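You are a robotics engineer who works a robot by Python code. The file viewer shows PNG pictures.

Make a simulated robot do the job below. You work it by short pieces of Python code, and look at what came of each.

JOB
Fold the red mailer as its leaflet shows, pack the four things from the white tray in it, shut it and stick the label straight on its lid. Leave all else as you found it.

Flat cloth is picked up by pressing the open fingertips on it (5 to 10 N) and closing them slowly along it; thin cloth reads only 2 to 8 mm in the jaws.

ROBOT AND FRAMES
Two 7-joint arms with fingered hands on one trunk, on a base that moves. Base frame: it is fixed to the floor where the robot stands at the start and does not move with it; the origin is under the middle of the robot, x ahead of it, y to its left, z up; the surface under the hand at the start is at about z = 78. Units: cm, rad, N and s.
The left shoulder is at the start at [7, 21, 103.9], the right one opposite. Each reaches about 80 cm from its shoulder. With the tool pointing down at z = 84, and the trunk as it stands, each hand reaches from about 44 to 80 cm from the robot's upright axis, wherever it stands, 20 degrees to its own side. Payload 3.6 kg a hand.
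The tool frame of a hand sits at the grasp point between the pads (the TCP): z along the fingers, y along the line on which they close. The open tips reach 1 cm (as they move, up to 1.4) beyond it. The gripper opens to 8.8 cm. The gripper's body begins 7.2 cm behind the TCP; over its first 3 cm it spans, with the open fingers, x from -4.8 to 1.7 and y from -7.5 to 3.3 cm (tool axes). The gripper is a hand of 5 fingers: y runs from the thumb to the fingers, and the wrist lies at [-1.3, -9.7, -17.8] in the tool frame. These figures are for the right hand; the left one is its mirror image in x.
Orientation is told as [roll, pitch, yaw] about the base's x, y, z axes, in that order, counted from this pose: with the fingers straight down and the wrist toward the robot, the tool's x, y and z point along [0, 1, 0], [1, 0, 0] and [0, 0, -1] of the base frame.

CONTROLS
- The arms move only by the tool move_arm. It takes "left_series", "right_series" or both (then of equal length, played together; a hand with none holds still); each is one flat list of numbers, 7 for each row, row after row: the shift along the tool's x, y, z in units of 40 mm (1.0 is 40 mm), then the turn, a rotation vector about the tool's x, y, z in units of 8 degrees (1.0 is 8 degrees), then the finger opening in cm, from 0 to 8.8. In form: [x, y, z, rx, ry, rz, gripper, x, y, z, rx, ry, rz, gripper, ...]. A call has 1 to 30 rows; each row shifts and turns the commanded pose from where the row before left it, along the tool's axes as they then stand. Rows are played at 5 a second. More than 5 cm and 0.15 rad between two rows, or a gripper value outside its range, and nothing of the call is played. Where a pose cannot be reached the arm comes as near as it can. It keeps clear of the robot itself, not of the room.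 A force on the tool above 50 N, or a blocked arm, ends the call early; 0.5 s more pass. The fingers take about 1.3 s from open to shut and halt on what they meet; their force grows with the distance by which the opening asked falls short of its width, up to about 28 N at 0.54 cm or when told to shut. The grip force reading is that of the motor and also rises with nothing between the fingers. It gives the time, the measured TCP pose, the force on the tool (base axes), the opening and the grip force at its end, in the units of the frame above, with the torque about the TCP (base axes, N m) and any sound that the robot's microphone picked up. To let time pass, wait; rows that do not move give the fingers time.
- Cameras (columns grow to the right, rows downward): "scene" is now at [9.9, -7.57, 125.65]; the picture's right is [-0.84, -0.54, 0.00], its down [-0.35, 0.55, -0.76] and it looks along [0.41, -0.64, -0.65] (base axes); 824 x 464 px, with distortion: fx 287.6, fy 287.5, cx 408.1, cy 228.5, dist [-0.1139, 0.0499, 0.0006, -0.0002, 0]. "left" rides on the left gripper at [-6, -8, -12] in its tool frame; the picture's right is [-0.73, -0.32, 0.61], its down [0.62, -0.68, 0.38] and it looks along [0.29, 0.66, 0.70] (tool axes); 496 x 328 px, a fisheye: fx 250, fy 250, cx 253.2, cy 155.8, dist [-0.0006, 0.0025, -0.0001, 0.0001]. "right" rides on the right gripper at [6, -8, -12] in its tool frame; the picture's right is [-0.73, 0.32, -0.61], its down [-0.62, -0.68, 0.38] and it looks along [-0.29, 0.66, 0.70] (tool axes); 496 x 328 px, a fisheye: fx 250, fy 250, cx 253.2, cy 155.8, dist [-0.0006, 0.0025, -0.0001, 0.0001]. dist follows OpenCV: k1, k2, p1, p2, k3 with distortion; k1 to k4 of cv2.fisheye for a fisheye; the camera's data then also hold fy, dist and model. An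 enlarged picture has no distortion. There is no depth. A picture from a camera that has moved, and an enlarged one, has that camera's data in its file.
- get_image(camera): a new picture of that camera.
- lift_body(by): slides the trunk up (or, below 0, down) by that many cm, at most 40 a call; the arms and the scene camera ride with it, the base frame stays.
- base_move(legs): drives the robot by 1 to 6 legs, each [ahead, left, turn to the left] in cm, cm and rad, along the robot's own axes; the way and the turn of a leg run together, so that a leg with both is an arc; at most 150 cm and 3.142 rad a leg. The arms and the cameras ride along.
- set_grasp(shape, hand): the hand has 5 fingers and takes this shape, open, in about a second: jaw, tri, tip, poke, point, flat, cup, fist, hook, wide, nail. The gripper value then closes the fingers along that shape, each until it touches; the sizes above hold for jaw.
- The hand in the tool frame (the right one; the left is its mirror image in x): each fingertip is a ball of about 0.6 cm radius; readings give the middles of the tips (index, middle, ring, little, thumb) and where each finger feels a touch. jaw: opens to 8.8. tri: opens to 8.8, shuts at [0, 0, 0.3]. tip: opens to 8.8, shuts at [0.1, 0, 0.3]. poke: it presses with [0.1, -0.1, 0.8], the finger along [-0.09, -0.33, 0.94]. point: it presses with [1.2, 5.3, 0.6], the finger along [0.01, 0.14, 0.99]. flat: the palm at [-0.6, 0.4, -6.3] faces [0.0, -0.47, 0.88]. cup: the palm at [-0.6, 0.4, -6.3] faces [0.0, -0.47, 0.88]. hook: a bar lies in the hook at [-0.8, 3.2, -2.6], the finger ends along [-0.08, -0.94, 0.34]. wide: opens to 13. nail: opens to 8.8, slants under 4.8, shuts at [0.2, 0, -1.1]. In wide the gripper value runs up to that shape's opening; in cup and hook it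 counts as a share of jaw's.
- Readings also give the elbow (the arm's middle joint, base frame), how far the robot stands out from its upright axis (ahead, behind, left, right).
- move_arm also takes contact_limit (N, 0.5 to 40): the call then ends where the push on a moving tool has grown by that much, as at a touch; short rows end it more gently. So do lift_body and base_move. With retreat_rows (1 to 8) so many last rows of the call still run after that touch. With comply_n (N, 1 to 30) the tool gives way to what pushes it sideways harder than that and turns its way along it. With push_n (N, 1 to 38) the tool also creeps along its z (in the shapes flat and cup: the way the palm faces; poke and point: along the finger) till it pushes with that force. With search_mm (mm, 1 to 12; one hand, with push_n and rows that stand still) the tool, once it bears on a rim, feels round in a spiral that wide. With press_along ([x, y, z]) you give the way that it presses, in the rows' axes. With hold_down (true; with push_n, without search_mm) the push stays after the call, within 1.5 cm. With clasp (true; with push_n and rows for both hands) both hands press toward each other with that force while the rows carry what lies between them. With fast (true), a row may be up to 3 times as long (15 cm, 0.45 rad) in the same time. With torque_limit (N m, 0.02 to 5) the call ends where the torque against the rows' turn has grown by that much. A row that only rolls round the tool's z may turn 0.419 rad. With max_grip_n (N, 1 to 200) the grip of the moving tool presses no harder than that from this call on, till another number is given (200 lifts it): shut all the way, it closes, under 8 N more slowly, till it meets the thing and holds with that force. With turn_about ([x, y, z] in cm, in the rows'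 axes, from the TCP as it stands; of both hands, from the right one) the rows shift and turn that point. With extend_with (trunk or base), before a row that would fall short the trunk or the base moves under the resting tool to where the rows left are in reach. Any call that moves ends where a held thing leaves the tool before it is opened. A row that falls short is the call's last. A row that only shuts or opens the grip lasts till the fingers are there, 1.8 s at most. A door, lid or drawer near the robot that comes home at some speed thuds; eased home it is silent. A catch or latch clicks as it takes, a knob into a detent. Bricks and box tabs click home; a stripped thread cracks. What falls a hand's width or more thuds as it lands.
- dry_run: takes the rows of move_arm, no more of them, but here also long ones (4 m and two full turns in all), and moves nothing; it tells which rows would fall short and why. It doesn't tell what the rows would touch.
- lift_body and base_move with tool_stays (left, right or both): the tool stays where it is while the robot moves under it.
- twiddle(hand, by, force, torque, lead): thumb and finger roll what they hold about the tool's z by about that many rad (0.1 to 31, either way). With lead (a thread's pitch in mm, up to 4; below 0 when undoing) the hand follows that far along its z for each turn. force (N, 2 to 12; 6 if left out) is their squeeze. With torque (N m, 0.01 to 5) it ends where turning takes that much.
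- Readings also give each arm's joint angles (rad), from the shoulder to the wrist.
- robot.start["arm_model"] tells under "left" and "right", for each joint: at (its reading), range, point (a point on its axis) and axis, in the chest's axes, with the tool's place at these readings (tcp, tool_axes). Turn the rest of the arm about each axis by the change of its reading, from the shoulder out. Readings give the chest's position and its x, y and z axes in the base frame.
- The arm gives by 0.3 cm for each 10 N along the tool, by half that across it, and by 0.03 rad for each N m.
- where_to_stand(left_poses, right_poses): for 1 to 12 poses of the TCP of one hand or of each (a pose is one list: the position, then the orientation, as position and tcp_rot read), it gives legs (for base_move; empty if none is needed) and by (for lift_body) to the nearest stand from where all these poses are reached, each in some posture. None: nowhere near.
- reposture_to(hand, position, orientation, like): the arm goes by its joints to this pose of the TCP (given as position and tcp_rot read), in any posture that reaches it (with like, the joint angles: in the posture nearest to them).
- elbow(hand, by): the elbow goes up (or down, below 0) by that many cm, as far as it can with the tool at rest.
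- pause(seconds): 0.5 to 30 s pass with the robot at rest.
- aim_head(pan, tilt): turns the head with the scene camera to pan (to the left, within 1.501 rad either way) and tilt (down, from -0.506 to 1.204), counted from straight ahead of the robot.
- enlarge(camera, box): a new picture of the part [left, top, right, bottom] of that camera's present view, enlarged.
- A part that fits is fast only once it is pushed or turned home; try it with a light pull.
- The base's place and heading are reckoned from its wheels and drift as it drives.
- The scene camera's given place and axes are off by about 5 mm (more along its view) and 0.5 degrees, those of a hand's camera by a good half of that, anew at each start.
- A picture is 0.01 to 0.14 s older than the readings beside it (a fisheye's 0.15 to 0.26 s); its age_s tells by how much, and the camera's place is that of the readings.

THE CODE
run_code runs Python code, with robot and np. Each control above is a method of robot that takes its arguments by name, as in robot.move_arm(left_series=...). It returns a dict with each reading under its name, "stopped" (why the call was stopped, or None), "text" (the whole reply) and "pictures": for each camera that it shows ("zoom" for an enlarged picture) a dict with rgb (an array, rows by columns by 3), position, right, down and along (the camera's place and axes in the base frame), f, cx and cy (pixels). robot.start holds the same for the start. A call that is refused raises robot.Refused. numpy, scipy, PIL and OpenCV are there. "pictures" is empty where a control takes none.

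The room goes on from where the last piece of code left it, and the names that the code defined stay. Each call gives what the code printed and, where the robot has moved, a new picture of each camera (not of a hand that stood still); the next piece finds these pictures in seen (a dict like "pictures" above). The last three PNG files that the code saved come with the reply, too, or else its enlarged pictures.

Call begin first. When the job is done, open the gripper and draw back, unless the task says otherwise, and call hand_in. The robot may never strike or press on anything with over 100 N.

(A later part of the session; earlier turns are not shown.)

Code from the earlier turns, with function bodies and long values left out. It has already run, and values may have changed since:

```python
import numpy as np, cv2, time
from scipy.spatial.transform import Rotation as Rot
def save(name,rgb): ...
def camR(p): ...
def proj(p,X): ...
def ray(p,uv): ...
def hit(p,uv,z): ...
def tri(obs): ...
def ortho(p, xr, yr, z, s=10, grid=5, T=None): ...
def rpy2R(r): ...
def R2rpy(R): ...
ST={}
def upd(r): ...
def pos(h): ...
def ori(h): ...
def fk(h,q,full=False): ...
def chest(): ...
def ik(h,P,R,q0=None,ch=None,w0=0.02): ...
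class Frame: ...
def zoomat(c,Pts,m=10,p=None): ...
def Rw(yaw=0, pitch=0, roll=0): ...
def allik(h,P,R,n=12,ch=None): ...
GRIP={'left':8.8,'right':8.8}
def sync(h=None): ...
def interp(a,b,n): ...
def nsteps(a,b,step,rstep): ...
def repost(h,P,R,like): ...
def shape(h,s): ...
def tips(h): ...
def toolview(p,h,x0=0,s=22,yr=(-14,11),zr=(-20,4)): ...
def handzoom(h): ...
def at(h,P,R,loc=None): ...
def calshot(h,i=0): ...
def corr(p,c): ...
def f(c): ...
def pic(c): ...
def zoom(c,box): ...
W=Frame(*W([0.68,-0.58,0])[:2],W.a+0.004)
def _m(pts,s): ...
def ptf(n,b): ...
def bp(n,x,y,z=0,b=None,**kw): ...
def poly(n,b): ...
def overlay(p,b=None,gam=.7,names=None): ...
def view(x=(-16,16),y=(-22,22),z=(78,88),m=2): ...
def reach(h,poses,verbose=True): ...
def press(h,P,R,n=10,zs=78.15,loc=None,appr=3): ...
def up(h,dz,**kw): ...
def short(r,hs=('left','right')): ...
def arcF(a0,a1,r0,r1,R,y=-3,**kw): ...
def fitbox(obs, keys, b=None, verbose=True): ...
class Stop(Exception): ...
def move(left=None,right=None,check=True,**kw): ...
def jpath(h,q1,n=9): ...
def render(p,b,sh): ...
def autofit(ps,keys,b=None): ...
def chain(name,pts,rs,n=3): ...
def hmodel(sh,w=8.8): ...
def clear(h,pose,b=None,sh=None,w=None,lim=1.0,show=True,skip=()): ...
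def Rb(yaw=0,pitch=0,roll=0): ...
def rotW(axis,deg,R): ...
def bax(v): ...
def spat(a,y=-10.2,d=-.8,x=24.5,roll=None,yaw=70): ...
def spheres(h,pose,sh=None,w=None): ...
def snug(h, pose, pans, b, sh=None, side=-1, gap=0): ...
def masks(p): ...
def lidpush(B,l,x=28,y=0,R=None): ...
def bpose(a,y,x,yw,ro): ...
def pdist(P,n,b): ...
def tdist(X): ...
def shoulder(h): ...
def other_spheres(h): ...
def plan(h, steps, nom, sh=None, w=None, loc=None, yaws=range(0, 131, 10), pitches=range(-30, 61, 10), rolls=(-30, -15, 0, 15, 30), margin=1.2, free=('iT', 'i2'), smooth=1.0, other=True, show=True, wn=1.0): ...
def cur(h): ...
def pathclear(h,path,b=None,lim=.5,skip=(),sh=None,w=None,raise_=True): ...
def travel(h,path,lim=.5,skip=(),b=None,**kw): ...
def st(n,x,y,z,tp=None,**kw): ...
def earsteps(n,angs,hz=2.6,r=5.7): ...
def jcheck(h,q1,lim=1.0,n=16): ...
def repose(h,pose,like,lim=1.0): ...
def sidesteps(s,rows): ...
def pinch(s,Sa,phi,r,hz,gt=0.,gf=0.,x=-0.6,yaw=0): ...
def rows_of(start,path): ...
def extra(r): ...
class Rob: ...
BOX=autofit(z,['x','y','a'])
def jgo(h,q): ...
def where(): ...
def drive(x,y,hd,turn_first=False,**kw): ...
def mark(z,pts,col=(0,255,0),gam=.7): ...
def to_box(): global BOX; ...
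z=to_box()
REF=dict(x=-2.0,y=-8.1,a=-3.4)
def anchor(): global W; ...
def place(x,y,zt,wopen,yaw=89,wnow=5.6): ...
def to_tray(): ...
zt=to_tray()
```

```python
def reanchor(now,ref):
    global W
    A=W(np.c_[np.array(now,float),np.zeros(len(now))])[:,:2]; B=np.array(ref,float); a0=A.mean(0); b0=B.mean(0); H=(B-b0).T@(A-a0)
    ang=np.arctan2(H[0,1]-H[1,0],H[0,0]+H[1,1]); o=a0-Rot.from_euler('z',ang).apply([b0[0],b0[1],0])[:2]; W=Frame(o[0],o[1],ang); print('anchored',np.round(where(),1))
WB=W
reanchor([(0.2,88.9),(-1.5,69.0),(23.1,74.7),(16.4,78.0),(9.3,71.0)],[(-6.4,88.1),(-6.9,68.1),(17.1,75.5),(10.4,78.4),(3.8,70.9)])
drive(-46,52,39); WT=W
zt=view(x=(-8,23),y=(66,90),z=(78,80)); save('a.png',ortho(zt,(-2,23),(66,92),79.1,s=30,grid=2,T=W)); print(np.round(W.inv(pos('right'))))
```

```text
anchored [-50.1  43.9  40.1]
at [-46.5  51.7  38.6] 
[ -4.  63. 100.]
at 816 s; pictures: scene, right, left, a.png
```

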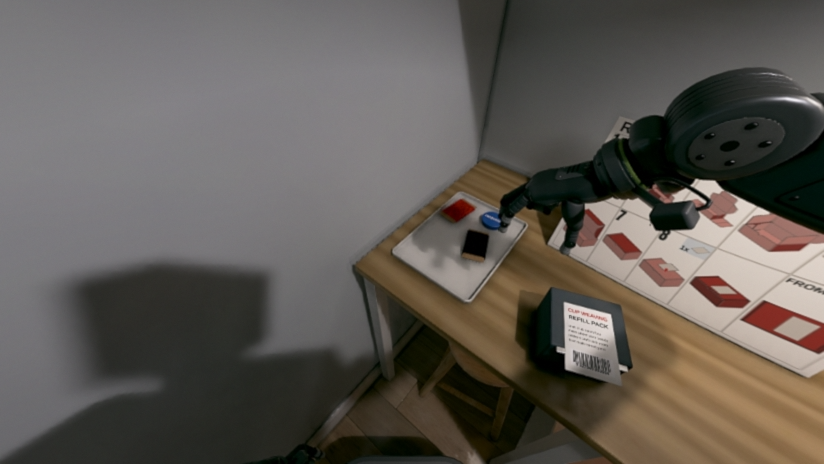

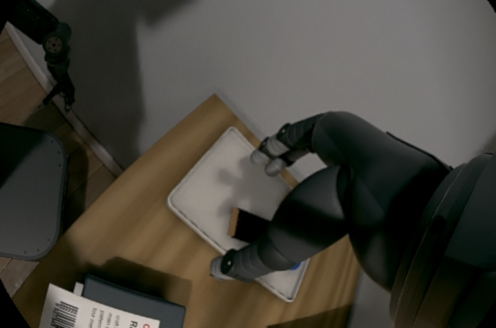

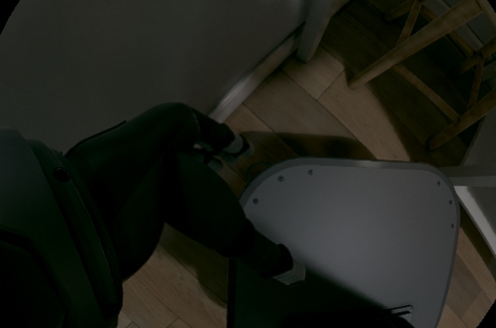

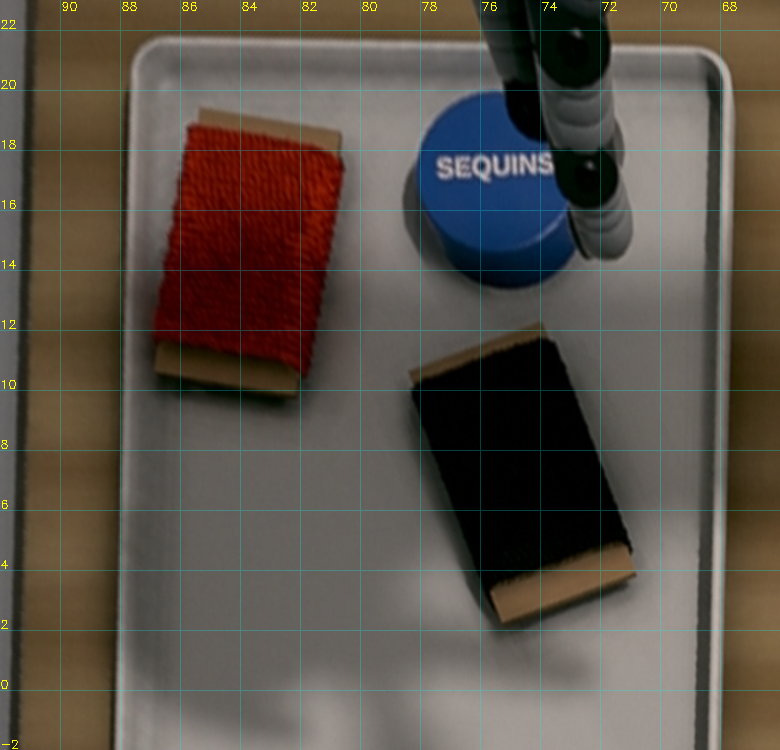

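```python
def pick(P,yaw,w,zlow=78.95,force=12):
    R=Rw(yaw,0); P=np.array([P[0],P[1],0.])
    move(right=[((W.inv(pos('right'))*[1,1,0]+P)/2+[0,0,95],None,w),(P+[0,0,85],R,w)],quiet=True); sync('right')
    move(right=[(P+[0,0,80.6],R,w)],contact_limit=3,quiet=True)
    r=move(right=[(P+[0,0,zlow],R,w)],step=.25,contact_limit=2.5,quiet=True); print(np.round(tips('right')[[0,1,4]],2),ST['right_joint angles'])
    r=move(right=[(None,None,0)],hold=4,max_grip_n=force)
    r=up('right',3,step=.6,contact_limit=8)
    z=view(x=(P[0]-7,P[0]+7),y=(P[1]-6,P[1]+6),z=(78,85)); zr=zoomat('right',W([[x,y,82] for x in(P[0]-7,P[0]+7) for y in(P[1]-6,P[1]+6)]),m=5)
    save('a.png',np.hstack([mark(z,[]),mark(zr,[])[:460]]))
pick((7.9,74.9),109,6.8)
```

```text
R tip=[ 6.   78.36 79.03] F=[-0.3  0.2  1. ] w=6.99 g=0.0 |  STOP:stopped in row 7 (right hand): the force on the tool changed by as much as was asked; the  
[[ 6.   78.36 79.03]
 [ 7.38 78.84 79.08]
 [ 9.44 70.94 79.01]] [1.223, 0.785, -1.33, 1.452, 1.731, -1.011, -0.709]
R tip=[ 6.44 77.03 78.89] F=[ 0.5 -0.1  0.3] w=4.55 g=12.8 T=[[0.64, 2.27, 0.33], [-0.62, 2.35, 0.33], None, None, [-0.04, -2.98, 0.34]] |   
R tip=[ 6.31 77.09 81.84] F=[-0.4  1.1 -0.5] w=4.55 g=11.9 T=[[0.68, 2.35, 0.48], [-0.75, 2.28, 0.25], None, None, [-0.03, -2.93, 0.33]] |
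at 827 s; pictures: scene, right, a.png
```

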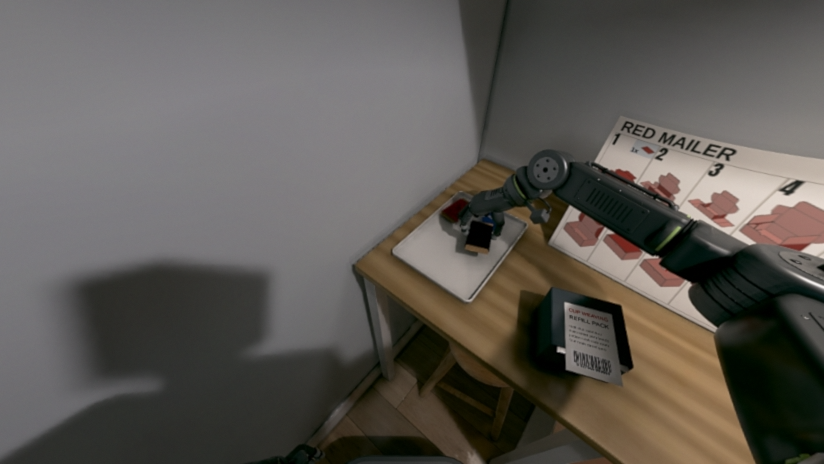

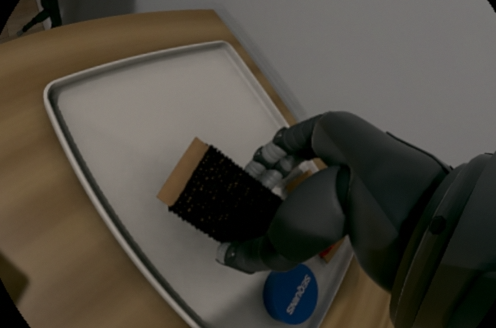

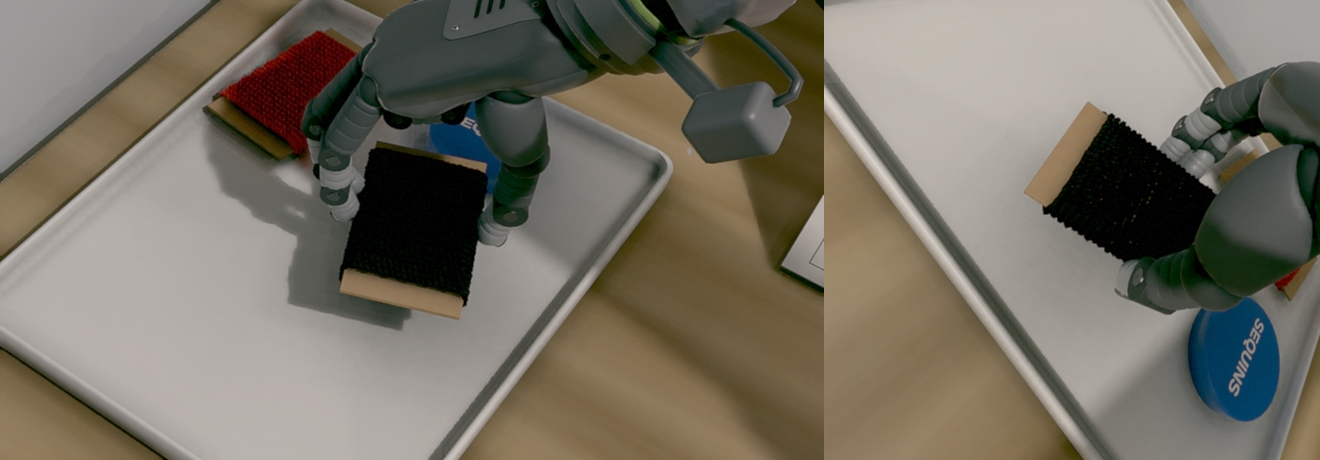

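```python
def to_box():
    global BOX
    R=cur('right')[1]
    up('right',8,step=2,quiet=True)
    move(right=[([2,70,97],Rw(88,0)),([-3,65,98],Rw(85,0))],step=2,rstep=.08,quiet=True)
    drive(-53,-13,17,turn_first=True); upd(robot.aim_head(pan=-0.15,tilt=0.85))
    z=view(x=(-14,20),y=(-28,12),z=(78,105)); BOX=autofit(z,['x','y','a'],dict(BOX,a=0)); BOX=autofit(z,['x','y','a']); save('b.png',overlay(z)); anchor(); print(np.round(where(),1))
to_box()
```

```text
at [-52.5 -12.2  17.1] 
fit {'x': -1.95, 'y': -8.29, 'a': 0.3} 7870
fit {'x': -1.95, 'y': -8.29, 'a': 0.29} 7867
[-52.7  -8.7  13.4]
at 837 s; pictures: scene, right, left, b.png
```

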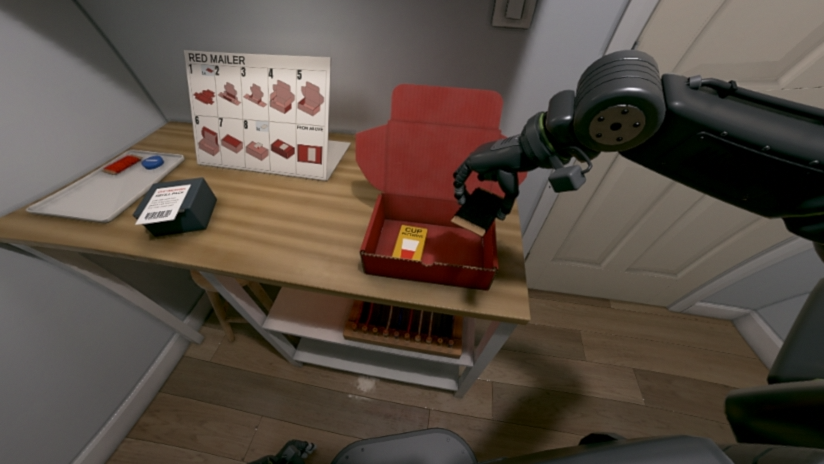

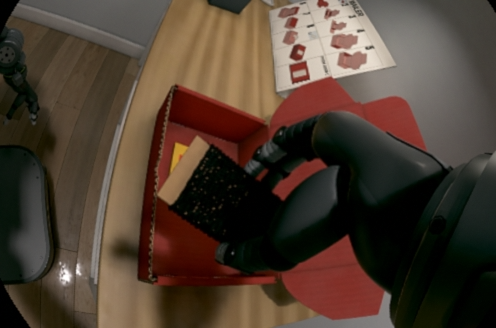

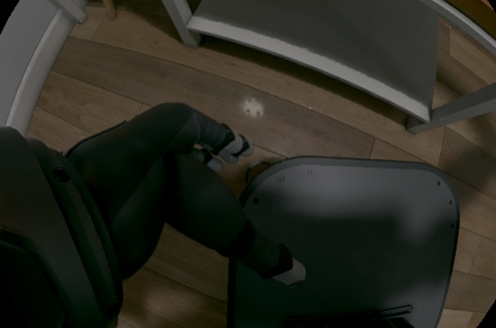

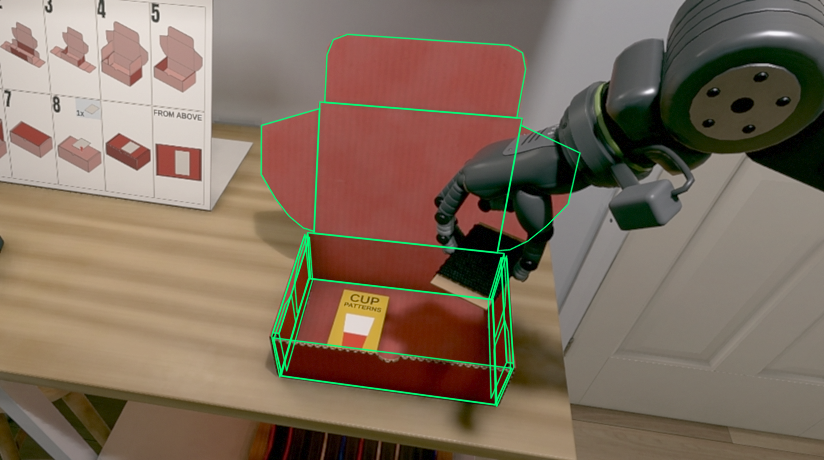

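```python
place(1.6,-4.0,79.15,6.2)
def to_tray():
    global W
    move(right=[(W.inv(pos('right'))+[-2,0,2],Rw(70,0))],quiet=True)
    W=WT; drive(-57,42,17); drive(-48,48,38,turn_first=True); upd(robot.aim_head(pan=-0.0,tilt=0.8))
    z=view(x=(-12,27),y=(62,94),z=(78,80)); return z
zt=to_tray(); save('b.png',ortho(zt,(-10,25),(62,94),79.1,s=25,grid=2,T=W)); print(np.round(W.inv(pos('right'))))
```

```text
{'base': (0.2, 'mT')}
R tip=[-1.03 -9.51 78.92] F=[-0.7 -0.4 -0.6] w=4.54 g=12.3 T=[[0.75, 2.35, 0.31], [-0.8, 2.34, 0.34], None, None, [-0.04, -2.91, 0.33]] |  STOP:stopped in row 8 (right hand): the force on the tool changed by as much as was asked; the  
at [-56.2  41.7  16.5] 
at [-48.   48.1  37.8] 
[ -4.  58. 100.]
at 863 s; pictures: scene, right, left, a.png, b.png
```

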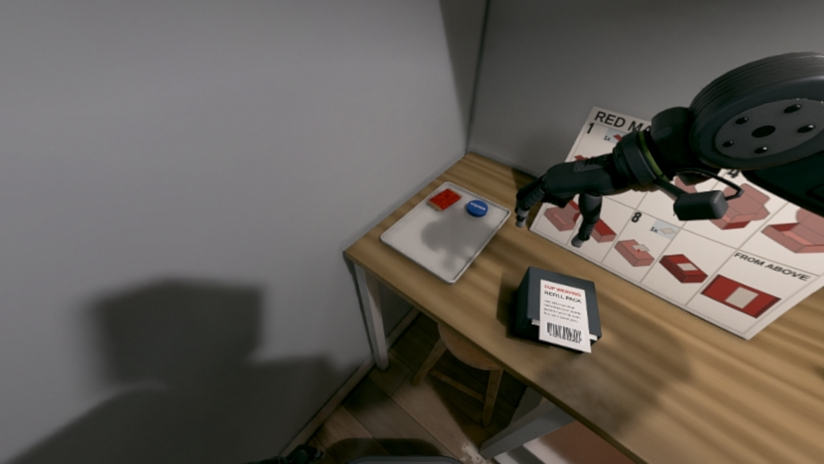

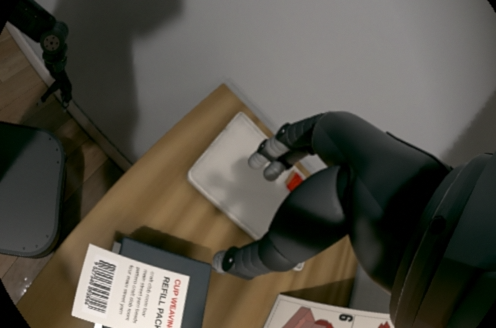

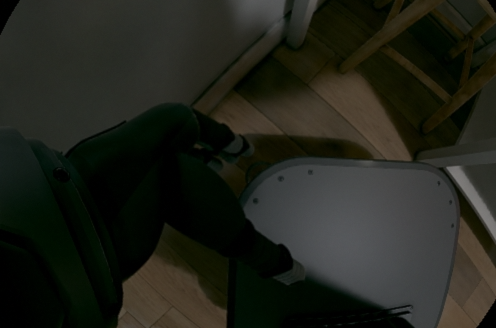

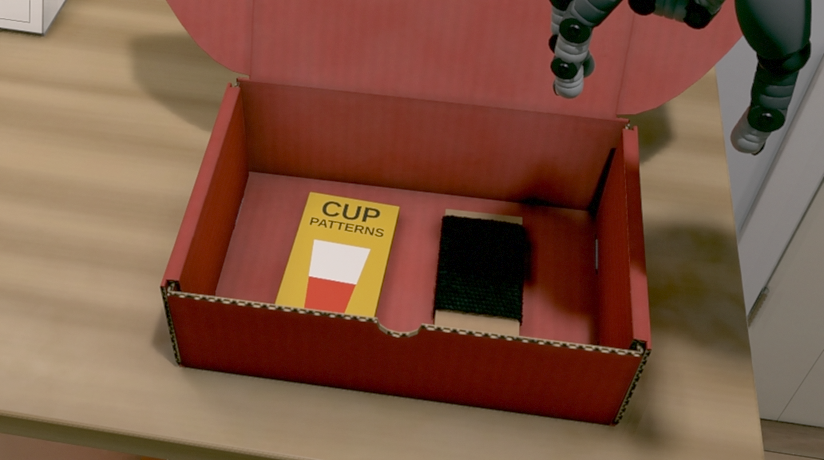

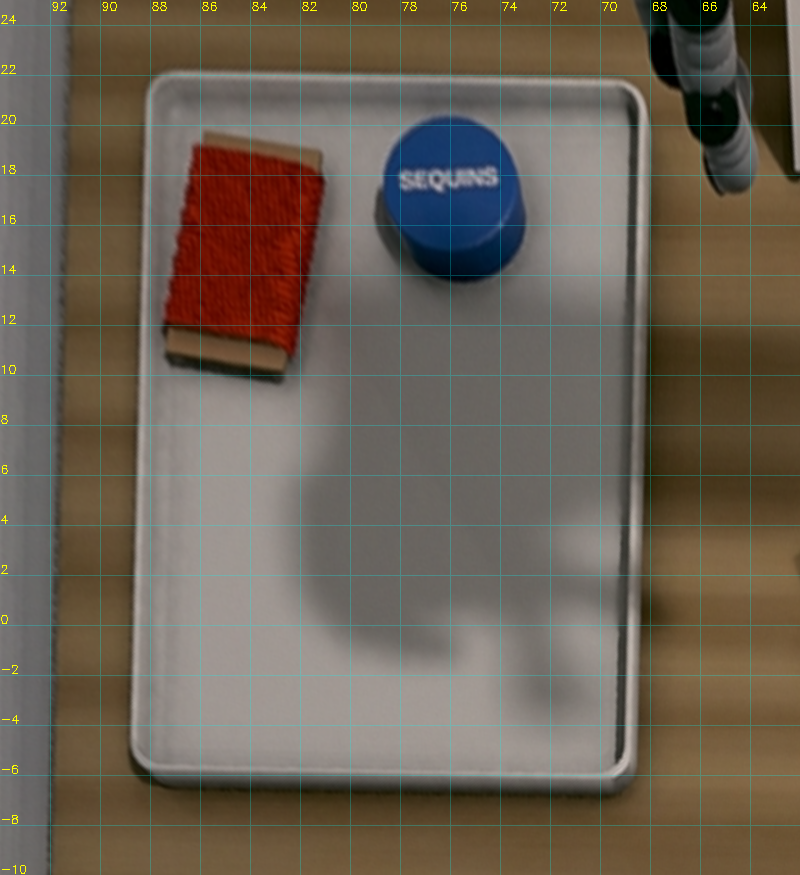

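```python
drive(-45,53,40)
zt=view(x=(8,23),y=(70,90),z=(78,80)); save('a.png',ortho(zt,(8,24),(70,92),79.1,s=40,grid=1,T=W))
```

```text
at [-44.9  53.1  39.9]
at 865 s; pictures: scene, right, left, a.png
```

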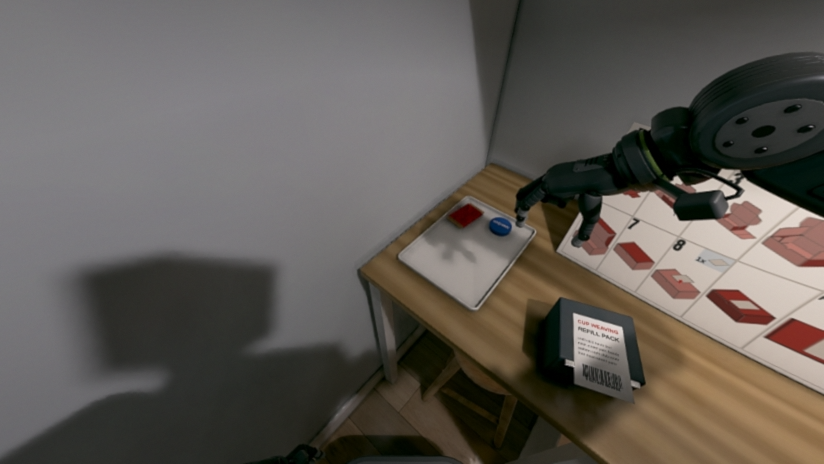

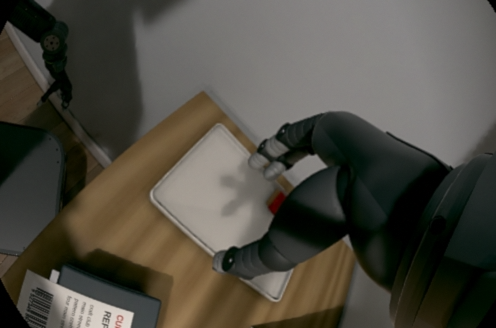

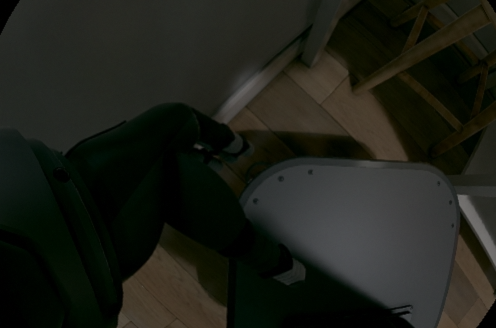

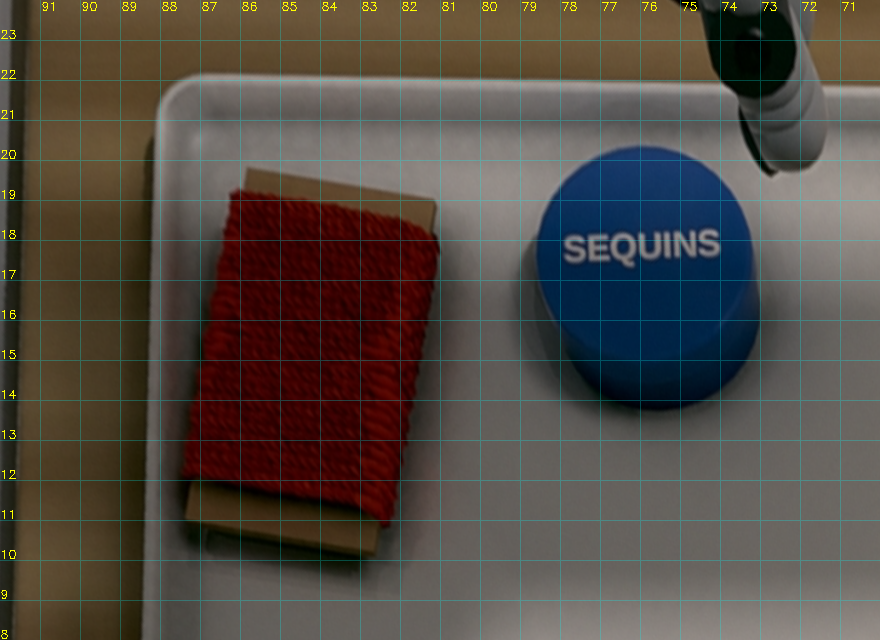

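```python
pick((16.7,83.6),80,6.0,zlow=79.0)
```

```text
R tip=[16.89 87.49 79.17] F=[ 0.7 -0.4  0.4] w=6.11 g=0.0 T=[None, [-0.6, 4.48, -0.04], None, None, None] |  STOP:stopped in row 7 (right hand): the force on the tool changed by as much as was asked; the  
[[16.89 87.49 79.17]
 [18.23 87.3  79.16]
 [16.28 80.22 79.15]] [1.262, 0.569, -1.309, 1.107, 1.44, -0.895, -0.237]
R tip=[16.57 86.9  79.04] F=[ 0.6 -0.1  0.2] w=4.55 g=11.8 T=[[0.61, 2.49, 0.32], [-0.72, 2.51, 0.3], None, None, [-0.03, -2.67, 0.18]] |   
R tip=[16.72 86.81 81.99] F=[-0.6  0.6 -0.4] w=4.55 g=12.0 T=[[0.72, 2.5, 0.28], [-0.77, 2.52, 0.4], None, None, [0.07, -2.72, 0.21]] |
at 876 s; pictures: scene, right, a.png
```

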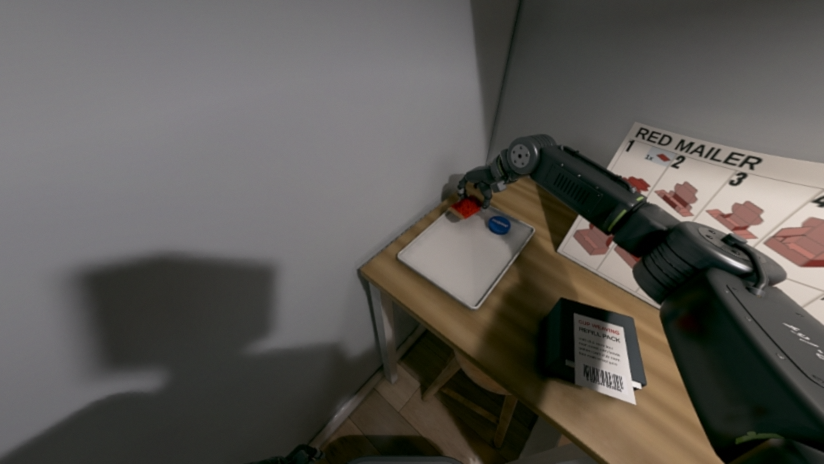

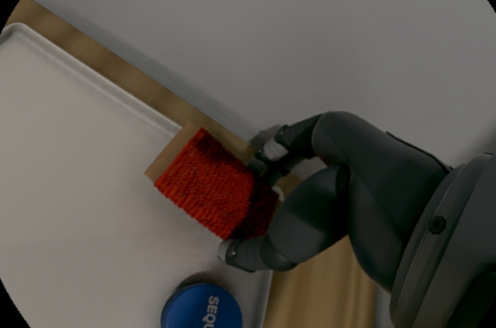

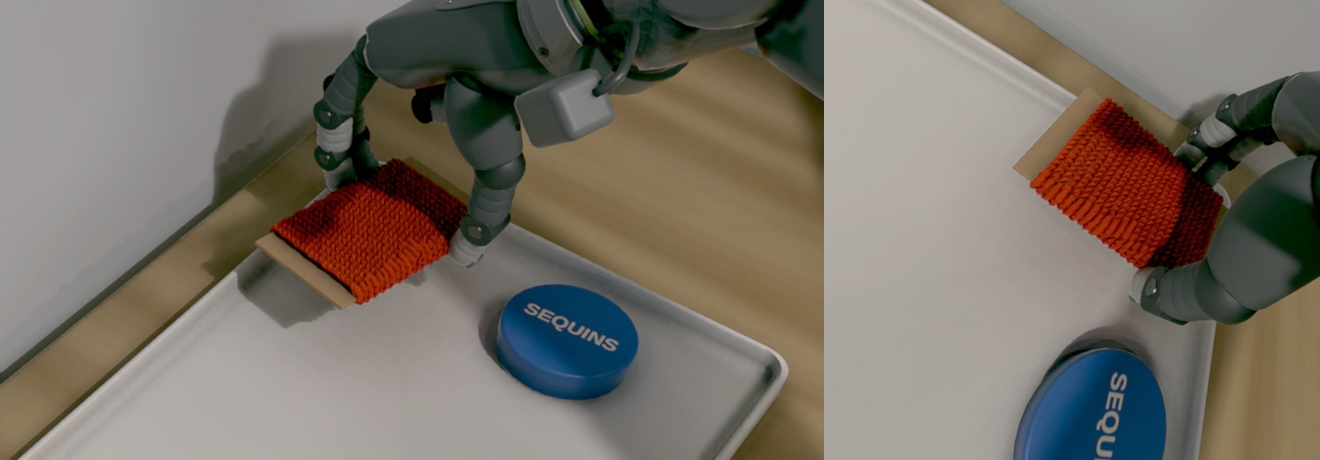

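```python
to_box()
place(1.9,3.9,80.3,6.2)
import shutil; shutil.copy('a.png','c.png')
zt=to_tray(); drive(-46,51,39)
zt=view(x=(10,23),y=(68,84),z=(78,80)); save('b.png',ortho(zt,(10,24),(66,86),79.7,s=30,grid=1,T=W))
import os; os.remove('a.png')
```

```text
at [-51.4 -13.4  18. ] 
fit {'x': -1.61, 'y': -8.84, 'a': 0.06} 9440
fit {'x': -1.63, 'y': -8.8, 'a': -0.06} 9438
[-52.   -9.7  14.7]
{}
R tip=[-0.33 -1.43 79.73] F=[-0.2  0.4  0.1] w=4.54 g=12.3 T=[[0.73, 2.56, 0.47], [-0.71, 2.42, 0.27], None, None, [-0.06, -2.71, 0.38]] |  STOP:stopped in row 9 (right hand): the force on the tool changed by as much as was asked; the  
at [-56.5  40.6  17.1] 
at [-47.9  47.9  37.9] 
at [-46.1  50.7  38.5]
at 917 s; pictures: scene, right, left, c.png, b.png
```

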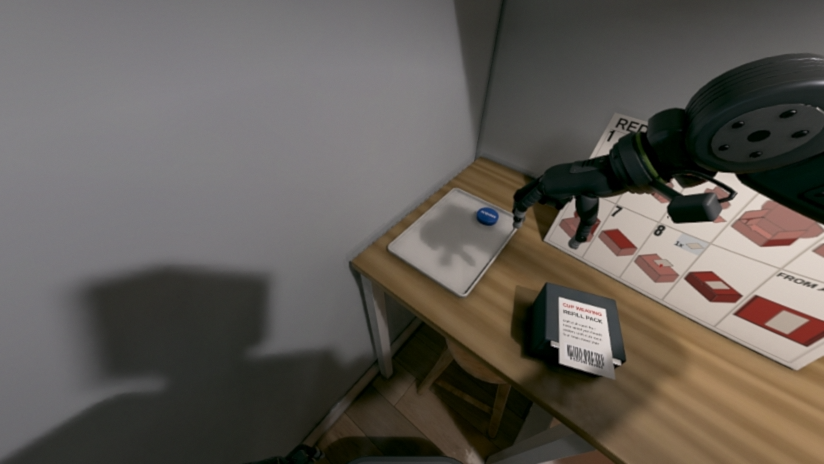

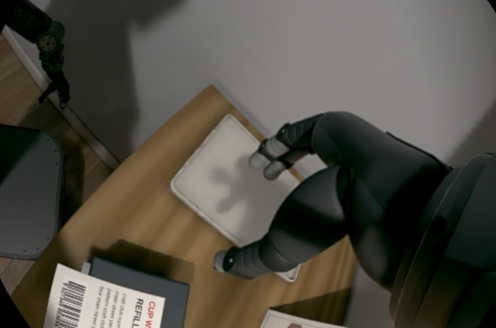

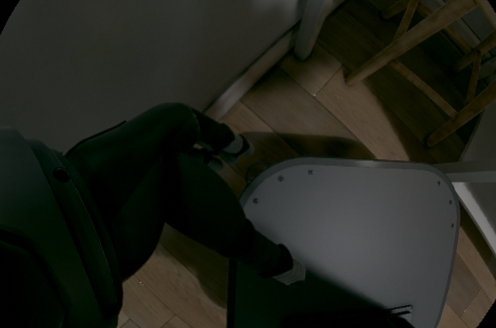

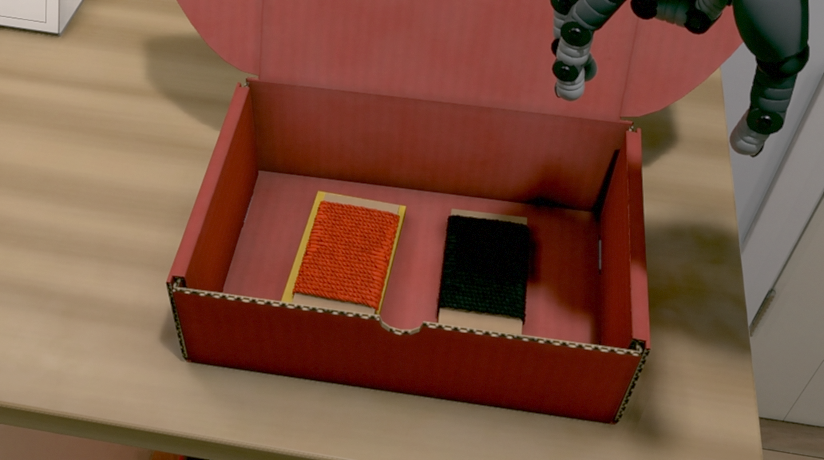

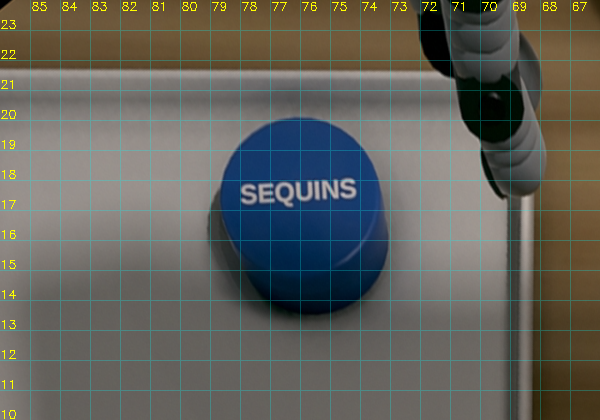

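```python
pick((17.6,76.05),78,7.0,zlow=79.0)
```

```text
R tip=[17.67 79.86 79.  ] F=[-0.4 -1.   0.9] w=7.00 g=0.1 T=[None, [-0.93, 4.2, 0.95], None, None, None] |  STOP:stopped in row 7 (right hand): the force on the tool changed by as much as was asked; the  
[[17.67 79.86 79.  ]
 [18.98 79.58 79.1 ]
 [16.63 71.71 79.05]] [1.223, 0.698, -1.26, 1.234, 1.435, -0.922, -0.241]
R tip=[17.38 78.99 79.15] F=[ 1.  -0.6  1.6] w=4.68 g=12.3 T=[[0.63, 2.67, 0.29], [-0.61, 2.81, 0.33], None, None, [0.1, -2.63, 0.3]] |   
R tip=[17.36 79.28 81.93] F=[ 0.6 -0.   0.1] w=4.65 g=12.3 T=[[0.56, 2.79, 0.24], [-0.76, 2.67, 0.32], None, None, [0.12, -2.53, 0.17]] |
at 928 s; pictures: scene, right, a.png
```

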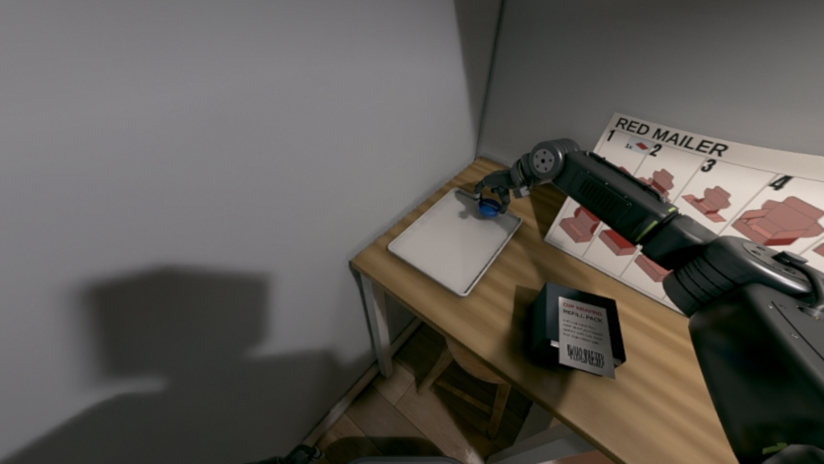

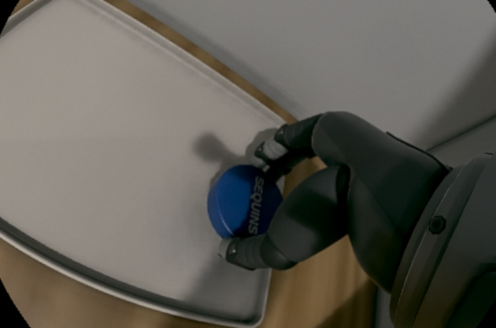

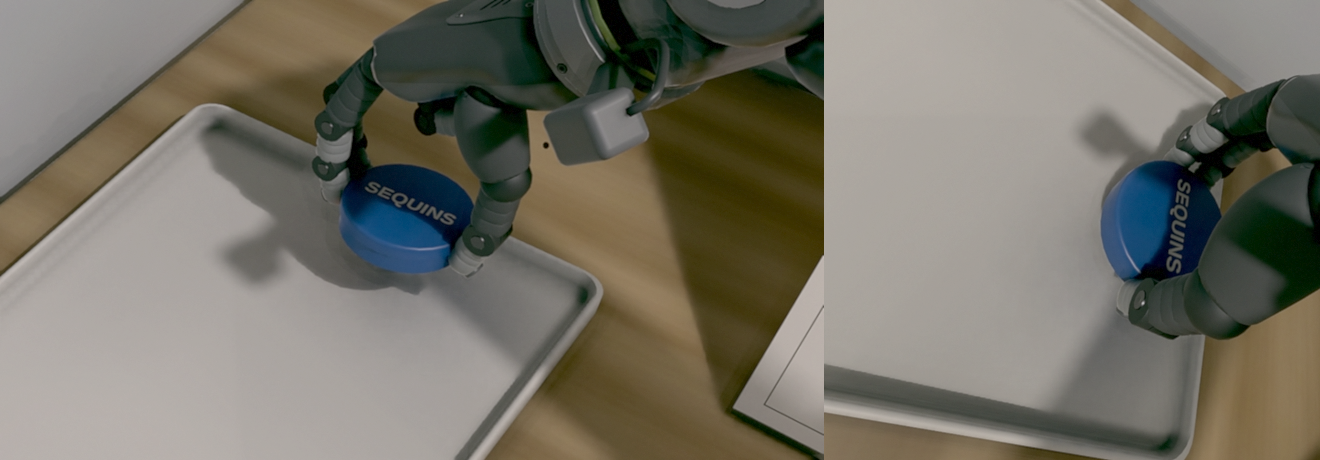

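```python
to_box()
place(1.5,-4.3,80.2,6.2)
```

```text
at [-52.3 -14.6  18.4] 
fit {'x': -1.59, 'y': -8.79, 'a': 0.29} 6391
fit {'x': -1.61, 'y': -8.8, 'a': 0.37} 6380
[-52.9 -10.5  14.6]
{}
R tip=[-1.26 -9.27 80.12] F=[-0.2 -0.  -0.3] w=4.56 g=11.6 T=[[0.59, 2.64, 0.13], [-0.61, 2.73, 0.43], None, None, [0.08, -2.54, 0.27]] |  STOP:stopped in row 8 (right hand): the force on the tool changed by as much as was asked; the
at 957 s; pictures: scene, right, left, b.png, a.png
```

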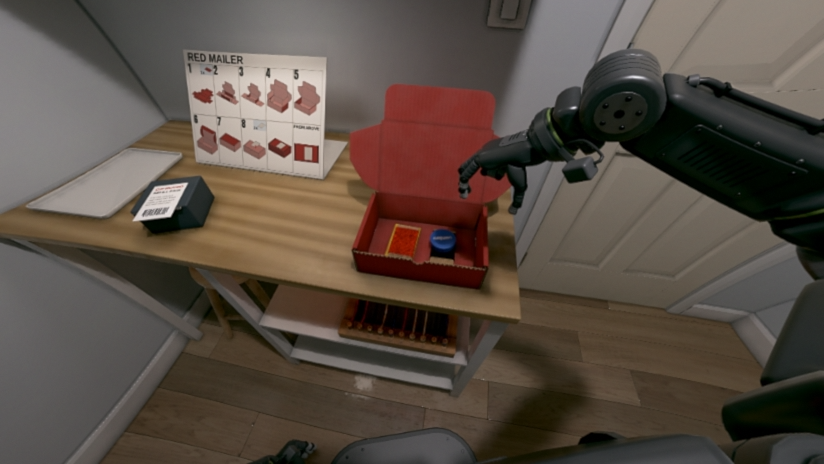

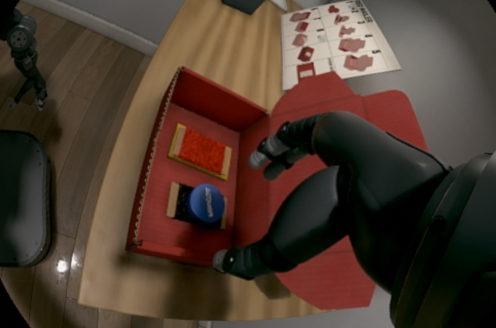

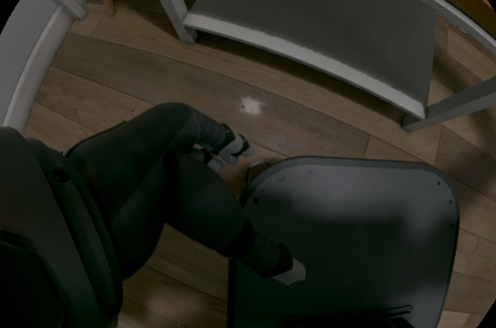

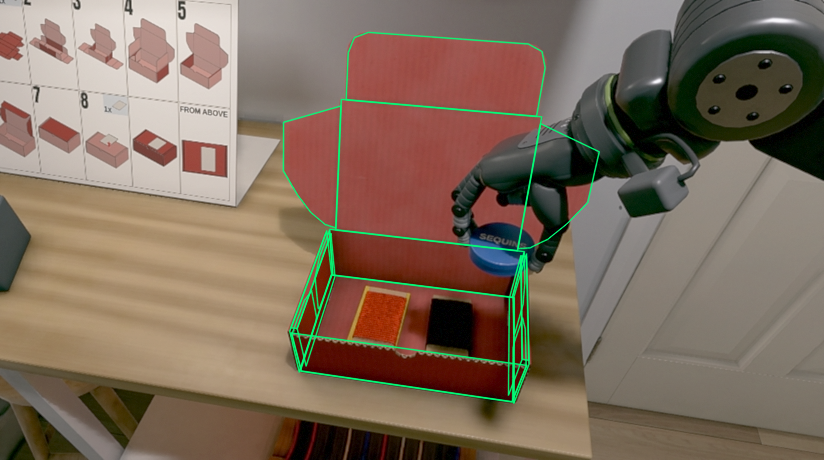

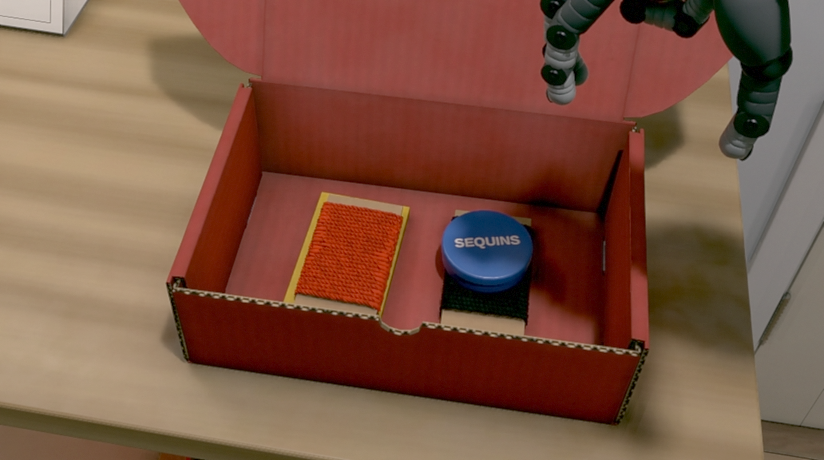

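```python
import inspect,time
print(BOX); print(where()); print(GRIP)
p=pic('scene'); save(p['rgb'],'s.png') if False else None
```

```text
{'x': -2.0, 'y': -8.1, 'a': -3.4, 'F': 88, 'B': 84.57, 'lid': -21.98, 'wR': 4.03, 'eFR': 90, 'eBR': 90, 'eFL': 90, 'eBL': 90, 'wL': 2.93, 'SL': 90, 'ML': 90, 'IL': 90, 'SR': 90, 'MR': 90, 'IR': 90}
[-52.93440702 -10.55679529  14.62925113]
{'left': np.float64(8.8), 'right': np.float64(6.2)}
at 957 s; pictures: none, as the robot has not moved
```

```python
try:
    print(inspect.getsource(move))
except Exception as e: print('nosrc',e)
import types
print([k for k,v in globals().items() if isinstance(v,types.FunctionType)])
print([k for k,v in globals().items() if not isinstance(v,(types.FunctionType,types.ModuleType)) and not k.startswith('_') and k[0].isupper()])
p=pic('scene'); save('s.png',p['rgb'])
z=view(x=(-15,35),y=(-28,14),z=(78,100),m=2)
save('z.png',z['rgb'])
save('o.png',overlay(z))
```

```text
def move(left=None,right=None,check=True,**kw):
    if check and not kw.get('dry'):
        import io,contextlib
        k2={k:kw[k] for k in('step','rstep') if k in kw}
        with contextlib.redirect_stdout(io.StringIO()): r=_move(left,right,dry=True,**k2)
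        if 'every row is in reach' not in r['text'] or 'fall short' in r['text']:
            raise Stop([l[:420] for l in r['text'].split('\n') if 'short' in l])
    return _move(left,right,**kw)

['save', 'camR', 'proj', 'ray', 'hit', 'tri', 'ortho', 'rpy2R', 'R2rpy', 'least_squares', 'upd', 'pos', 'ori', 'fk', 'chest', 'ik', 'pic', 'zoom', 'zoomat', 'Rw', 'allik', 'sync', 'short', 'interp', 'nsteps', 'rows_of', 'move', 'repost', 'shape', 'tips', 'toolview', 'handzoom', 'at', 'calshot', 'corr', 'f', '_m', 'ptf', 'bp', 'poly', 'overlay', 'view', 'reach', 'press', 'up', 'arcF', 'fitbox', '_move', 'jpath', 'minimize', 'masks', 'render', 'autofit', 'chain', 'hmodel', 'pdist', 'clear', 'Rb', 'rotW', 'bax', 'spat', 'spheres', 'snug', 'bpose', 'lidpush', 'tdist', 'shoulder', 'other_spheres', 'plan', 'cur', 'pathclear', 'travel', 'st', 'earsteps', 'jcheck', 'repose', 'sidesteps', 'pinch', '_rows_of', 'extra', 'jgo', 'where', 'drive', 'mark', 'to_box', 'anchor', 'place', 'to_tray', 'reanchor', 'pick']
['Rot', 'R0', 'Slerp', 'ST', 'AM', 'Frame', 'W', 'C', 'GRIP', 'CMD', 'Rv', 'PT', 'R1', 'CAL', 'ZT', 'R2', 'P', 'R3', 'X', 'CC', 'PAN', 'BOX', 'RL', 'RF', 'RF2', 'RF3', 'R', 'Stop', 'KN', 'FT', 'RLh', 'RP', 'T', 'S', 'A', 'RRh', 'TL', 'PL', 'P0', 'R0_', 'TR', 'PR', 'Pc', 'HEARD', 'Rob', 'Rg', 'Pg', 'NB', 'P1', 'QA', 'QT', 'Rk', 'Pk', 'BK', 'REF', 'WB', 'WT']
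at 957 s; pictures: s.png, z.png, o.png
```

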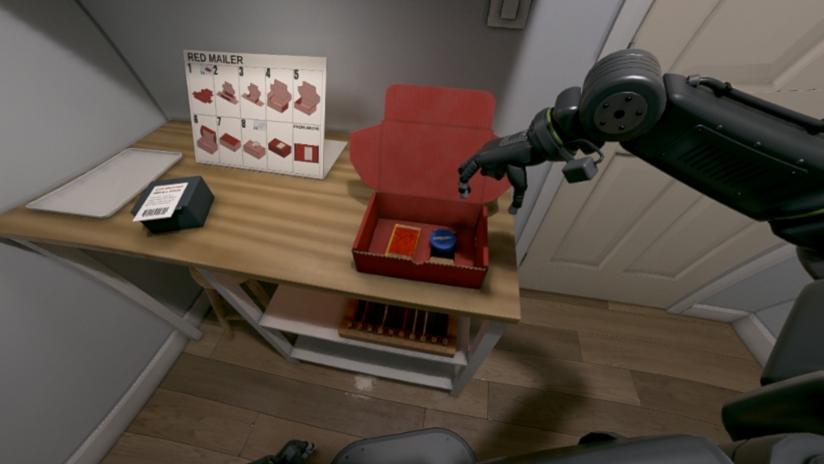

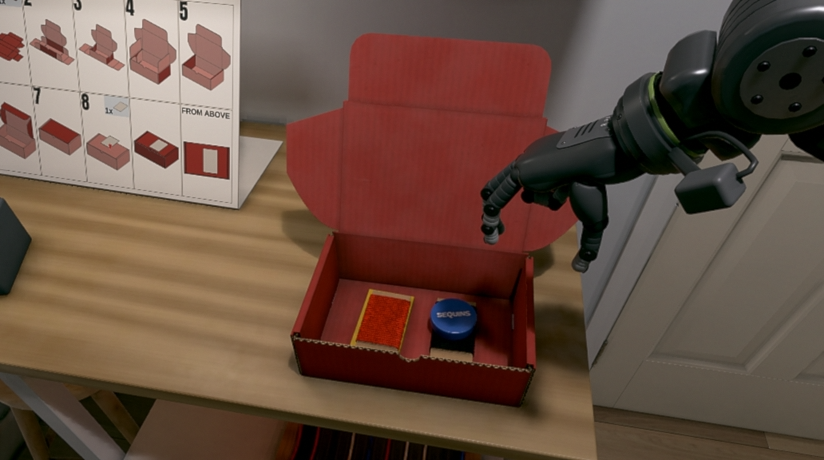

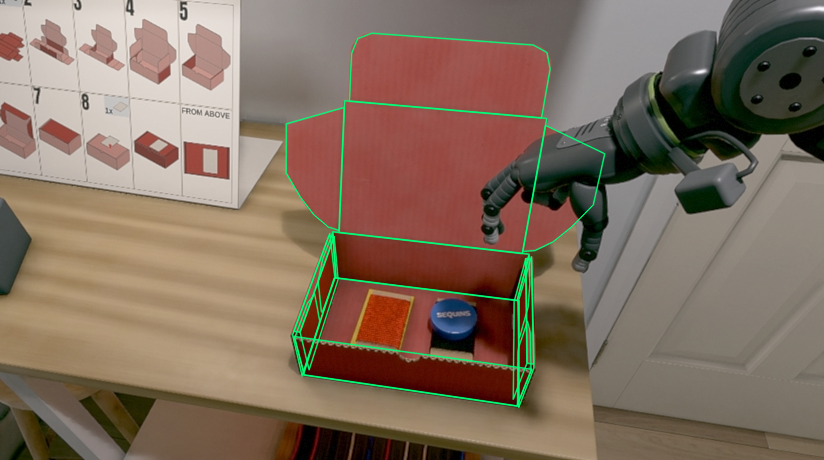

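```python
z=zoom('scene',[185,110,325,180]); save('l.png',z['rgb'])
z=zoom('scene',[185,118,255,170]); save('l2.png',z['rgb'])
z=zoom('scene',[120,165,225,240]); save('l3.png',z['rgb'])
```

```text
at 957 s; pictures: l.png, l2.png, l3.png
```

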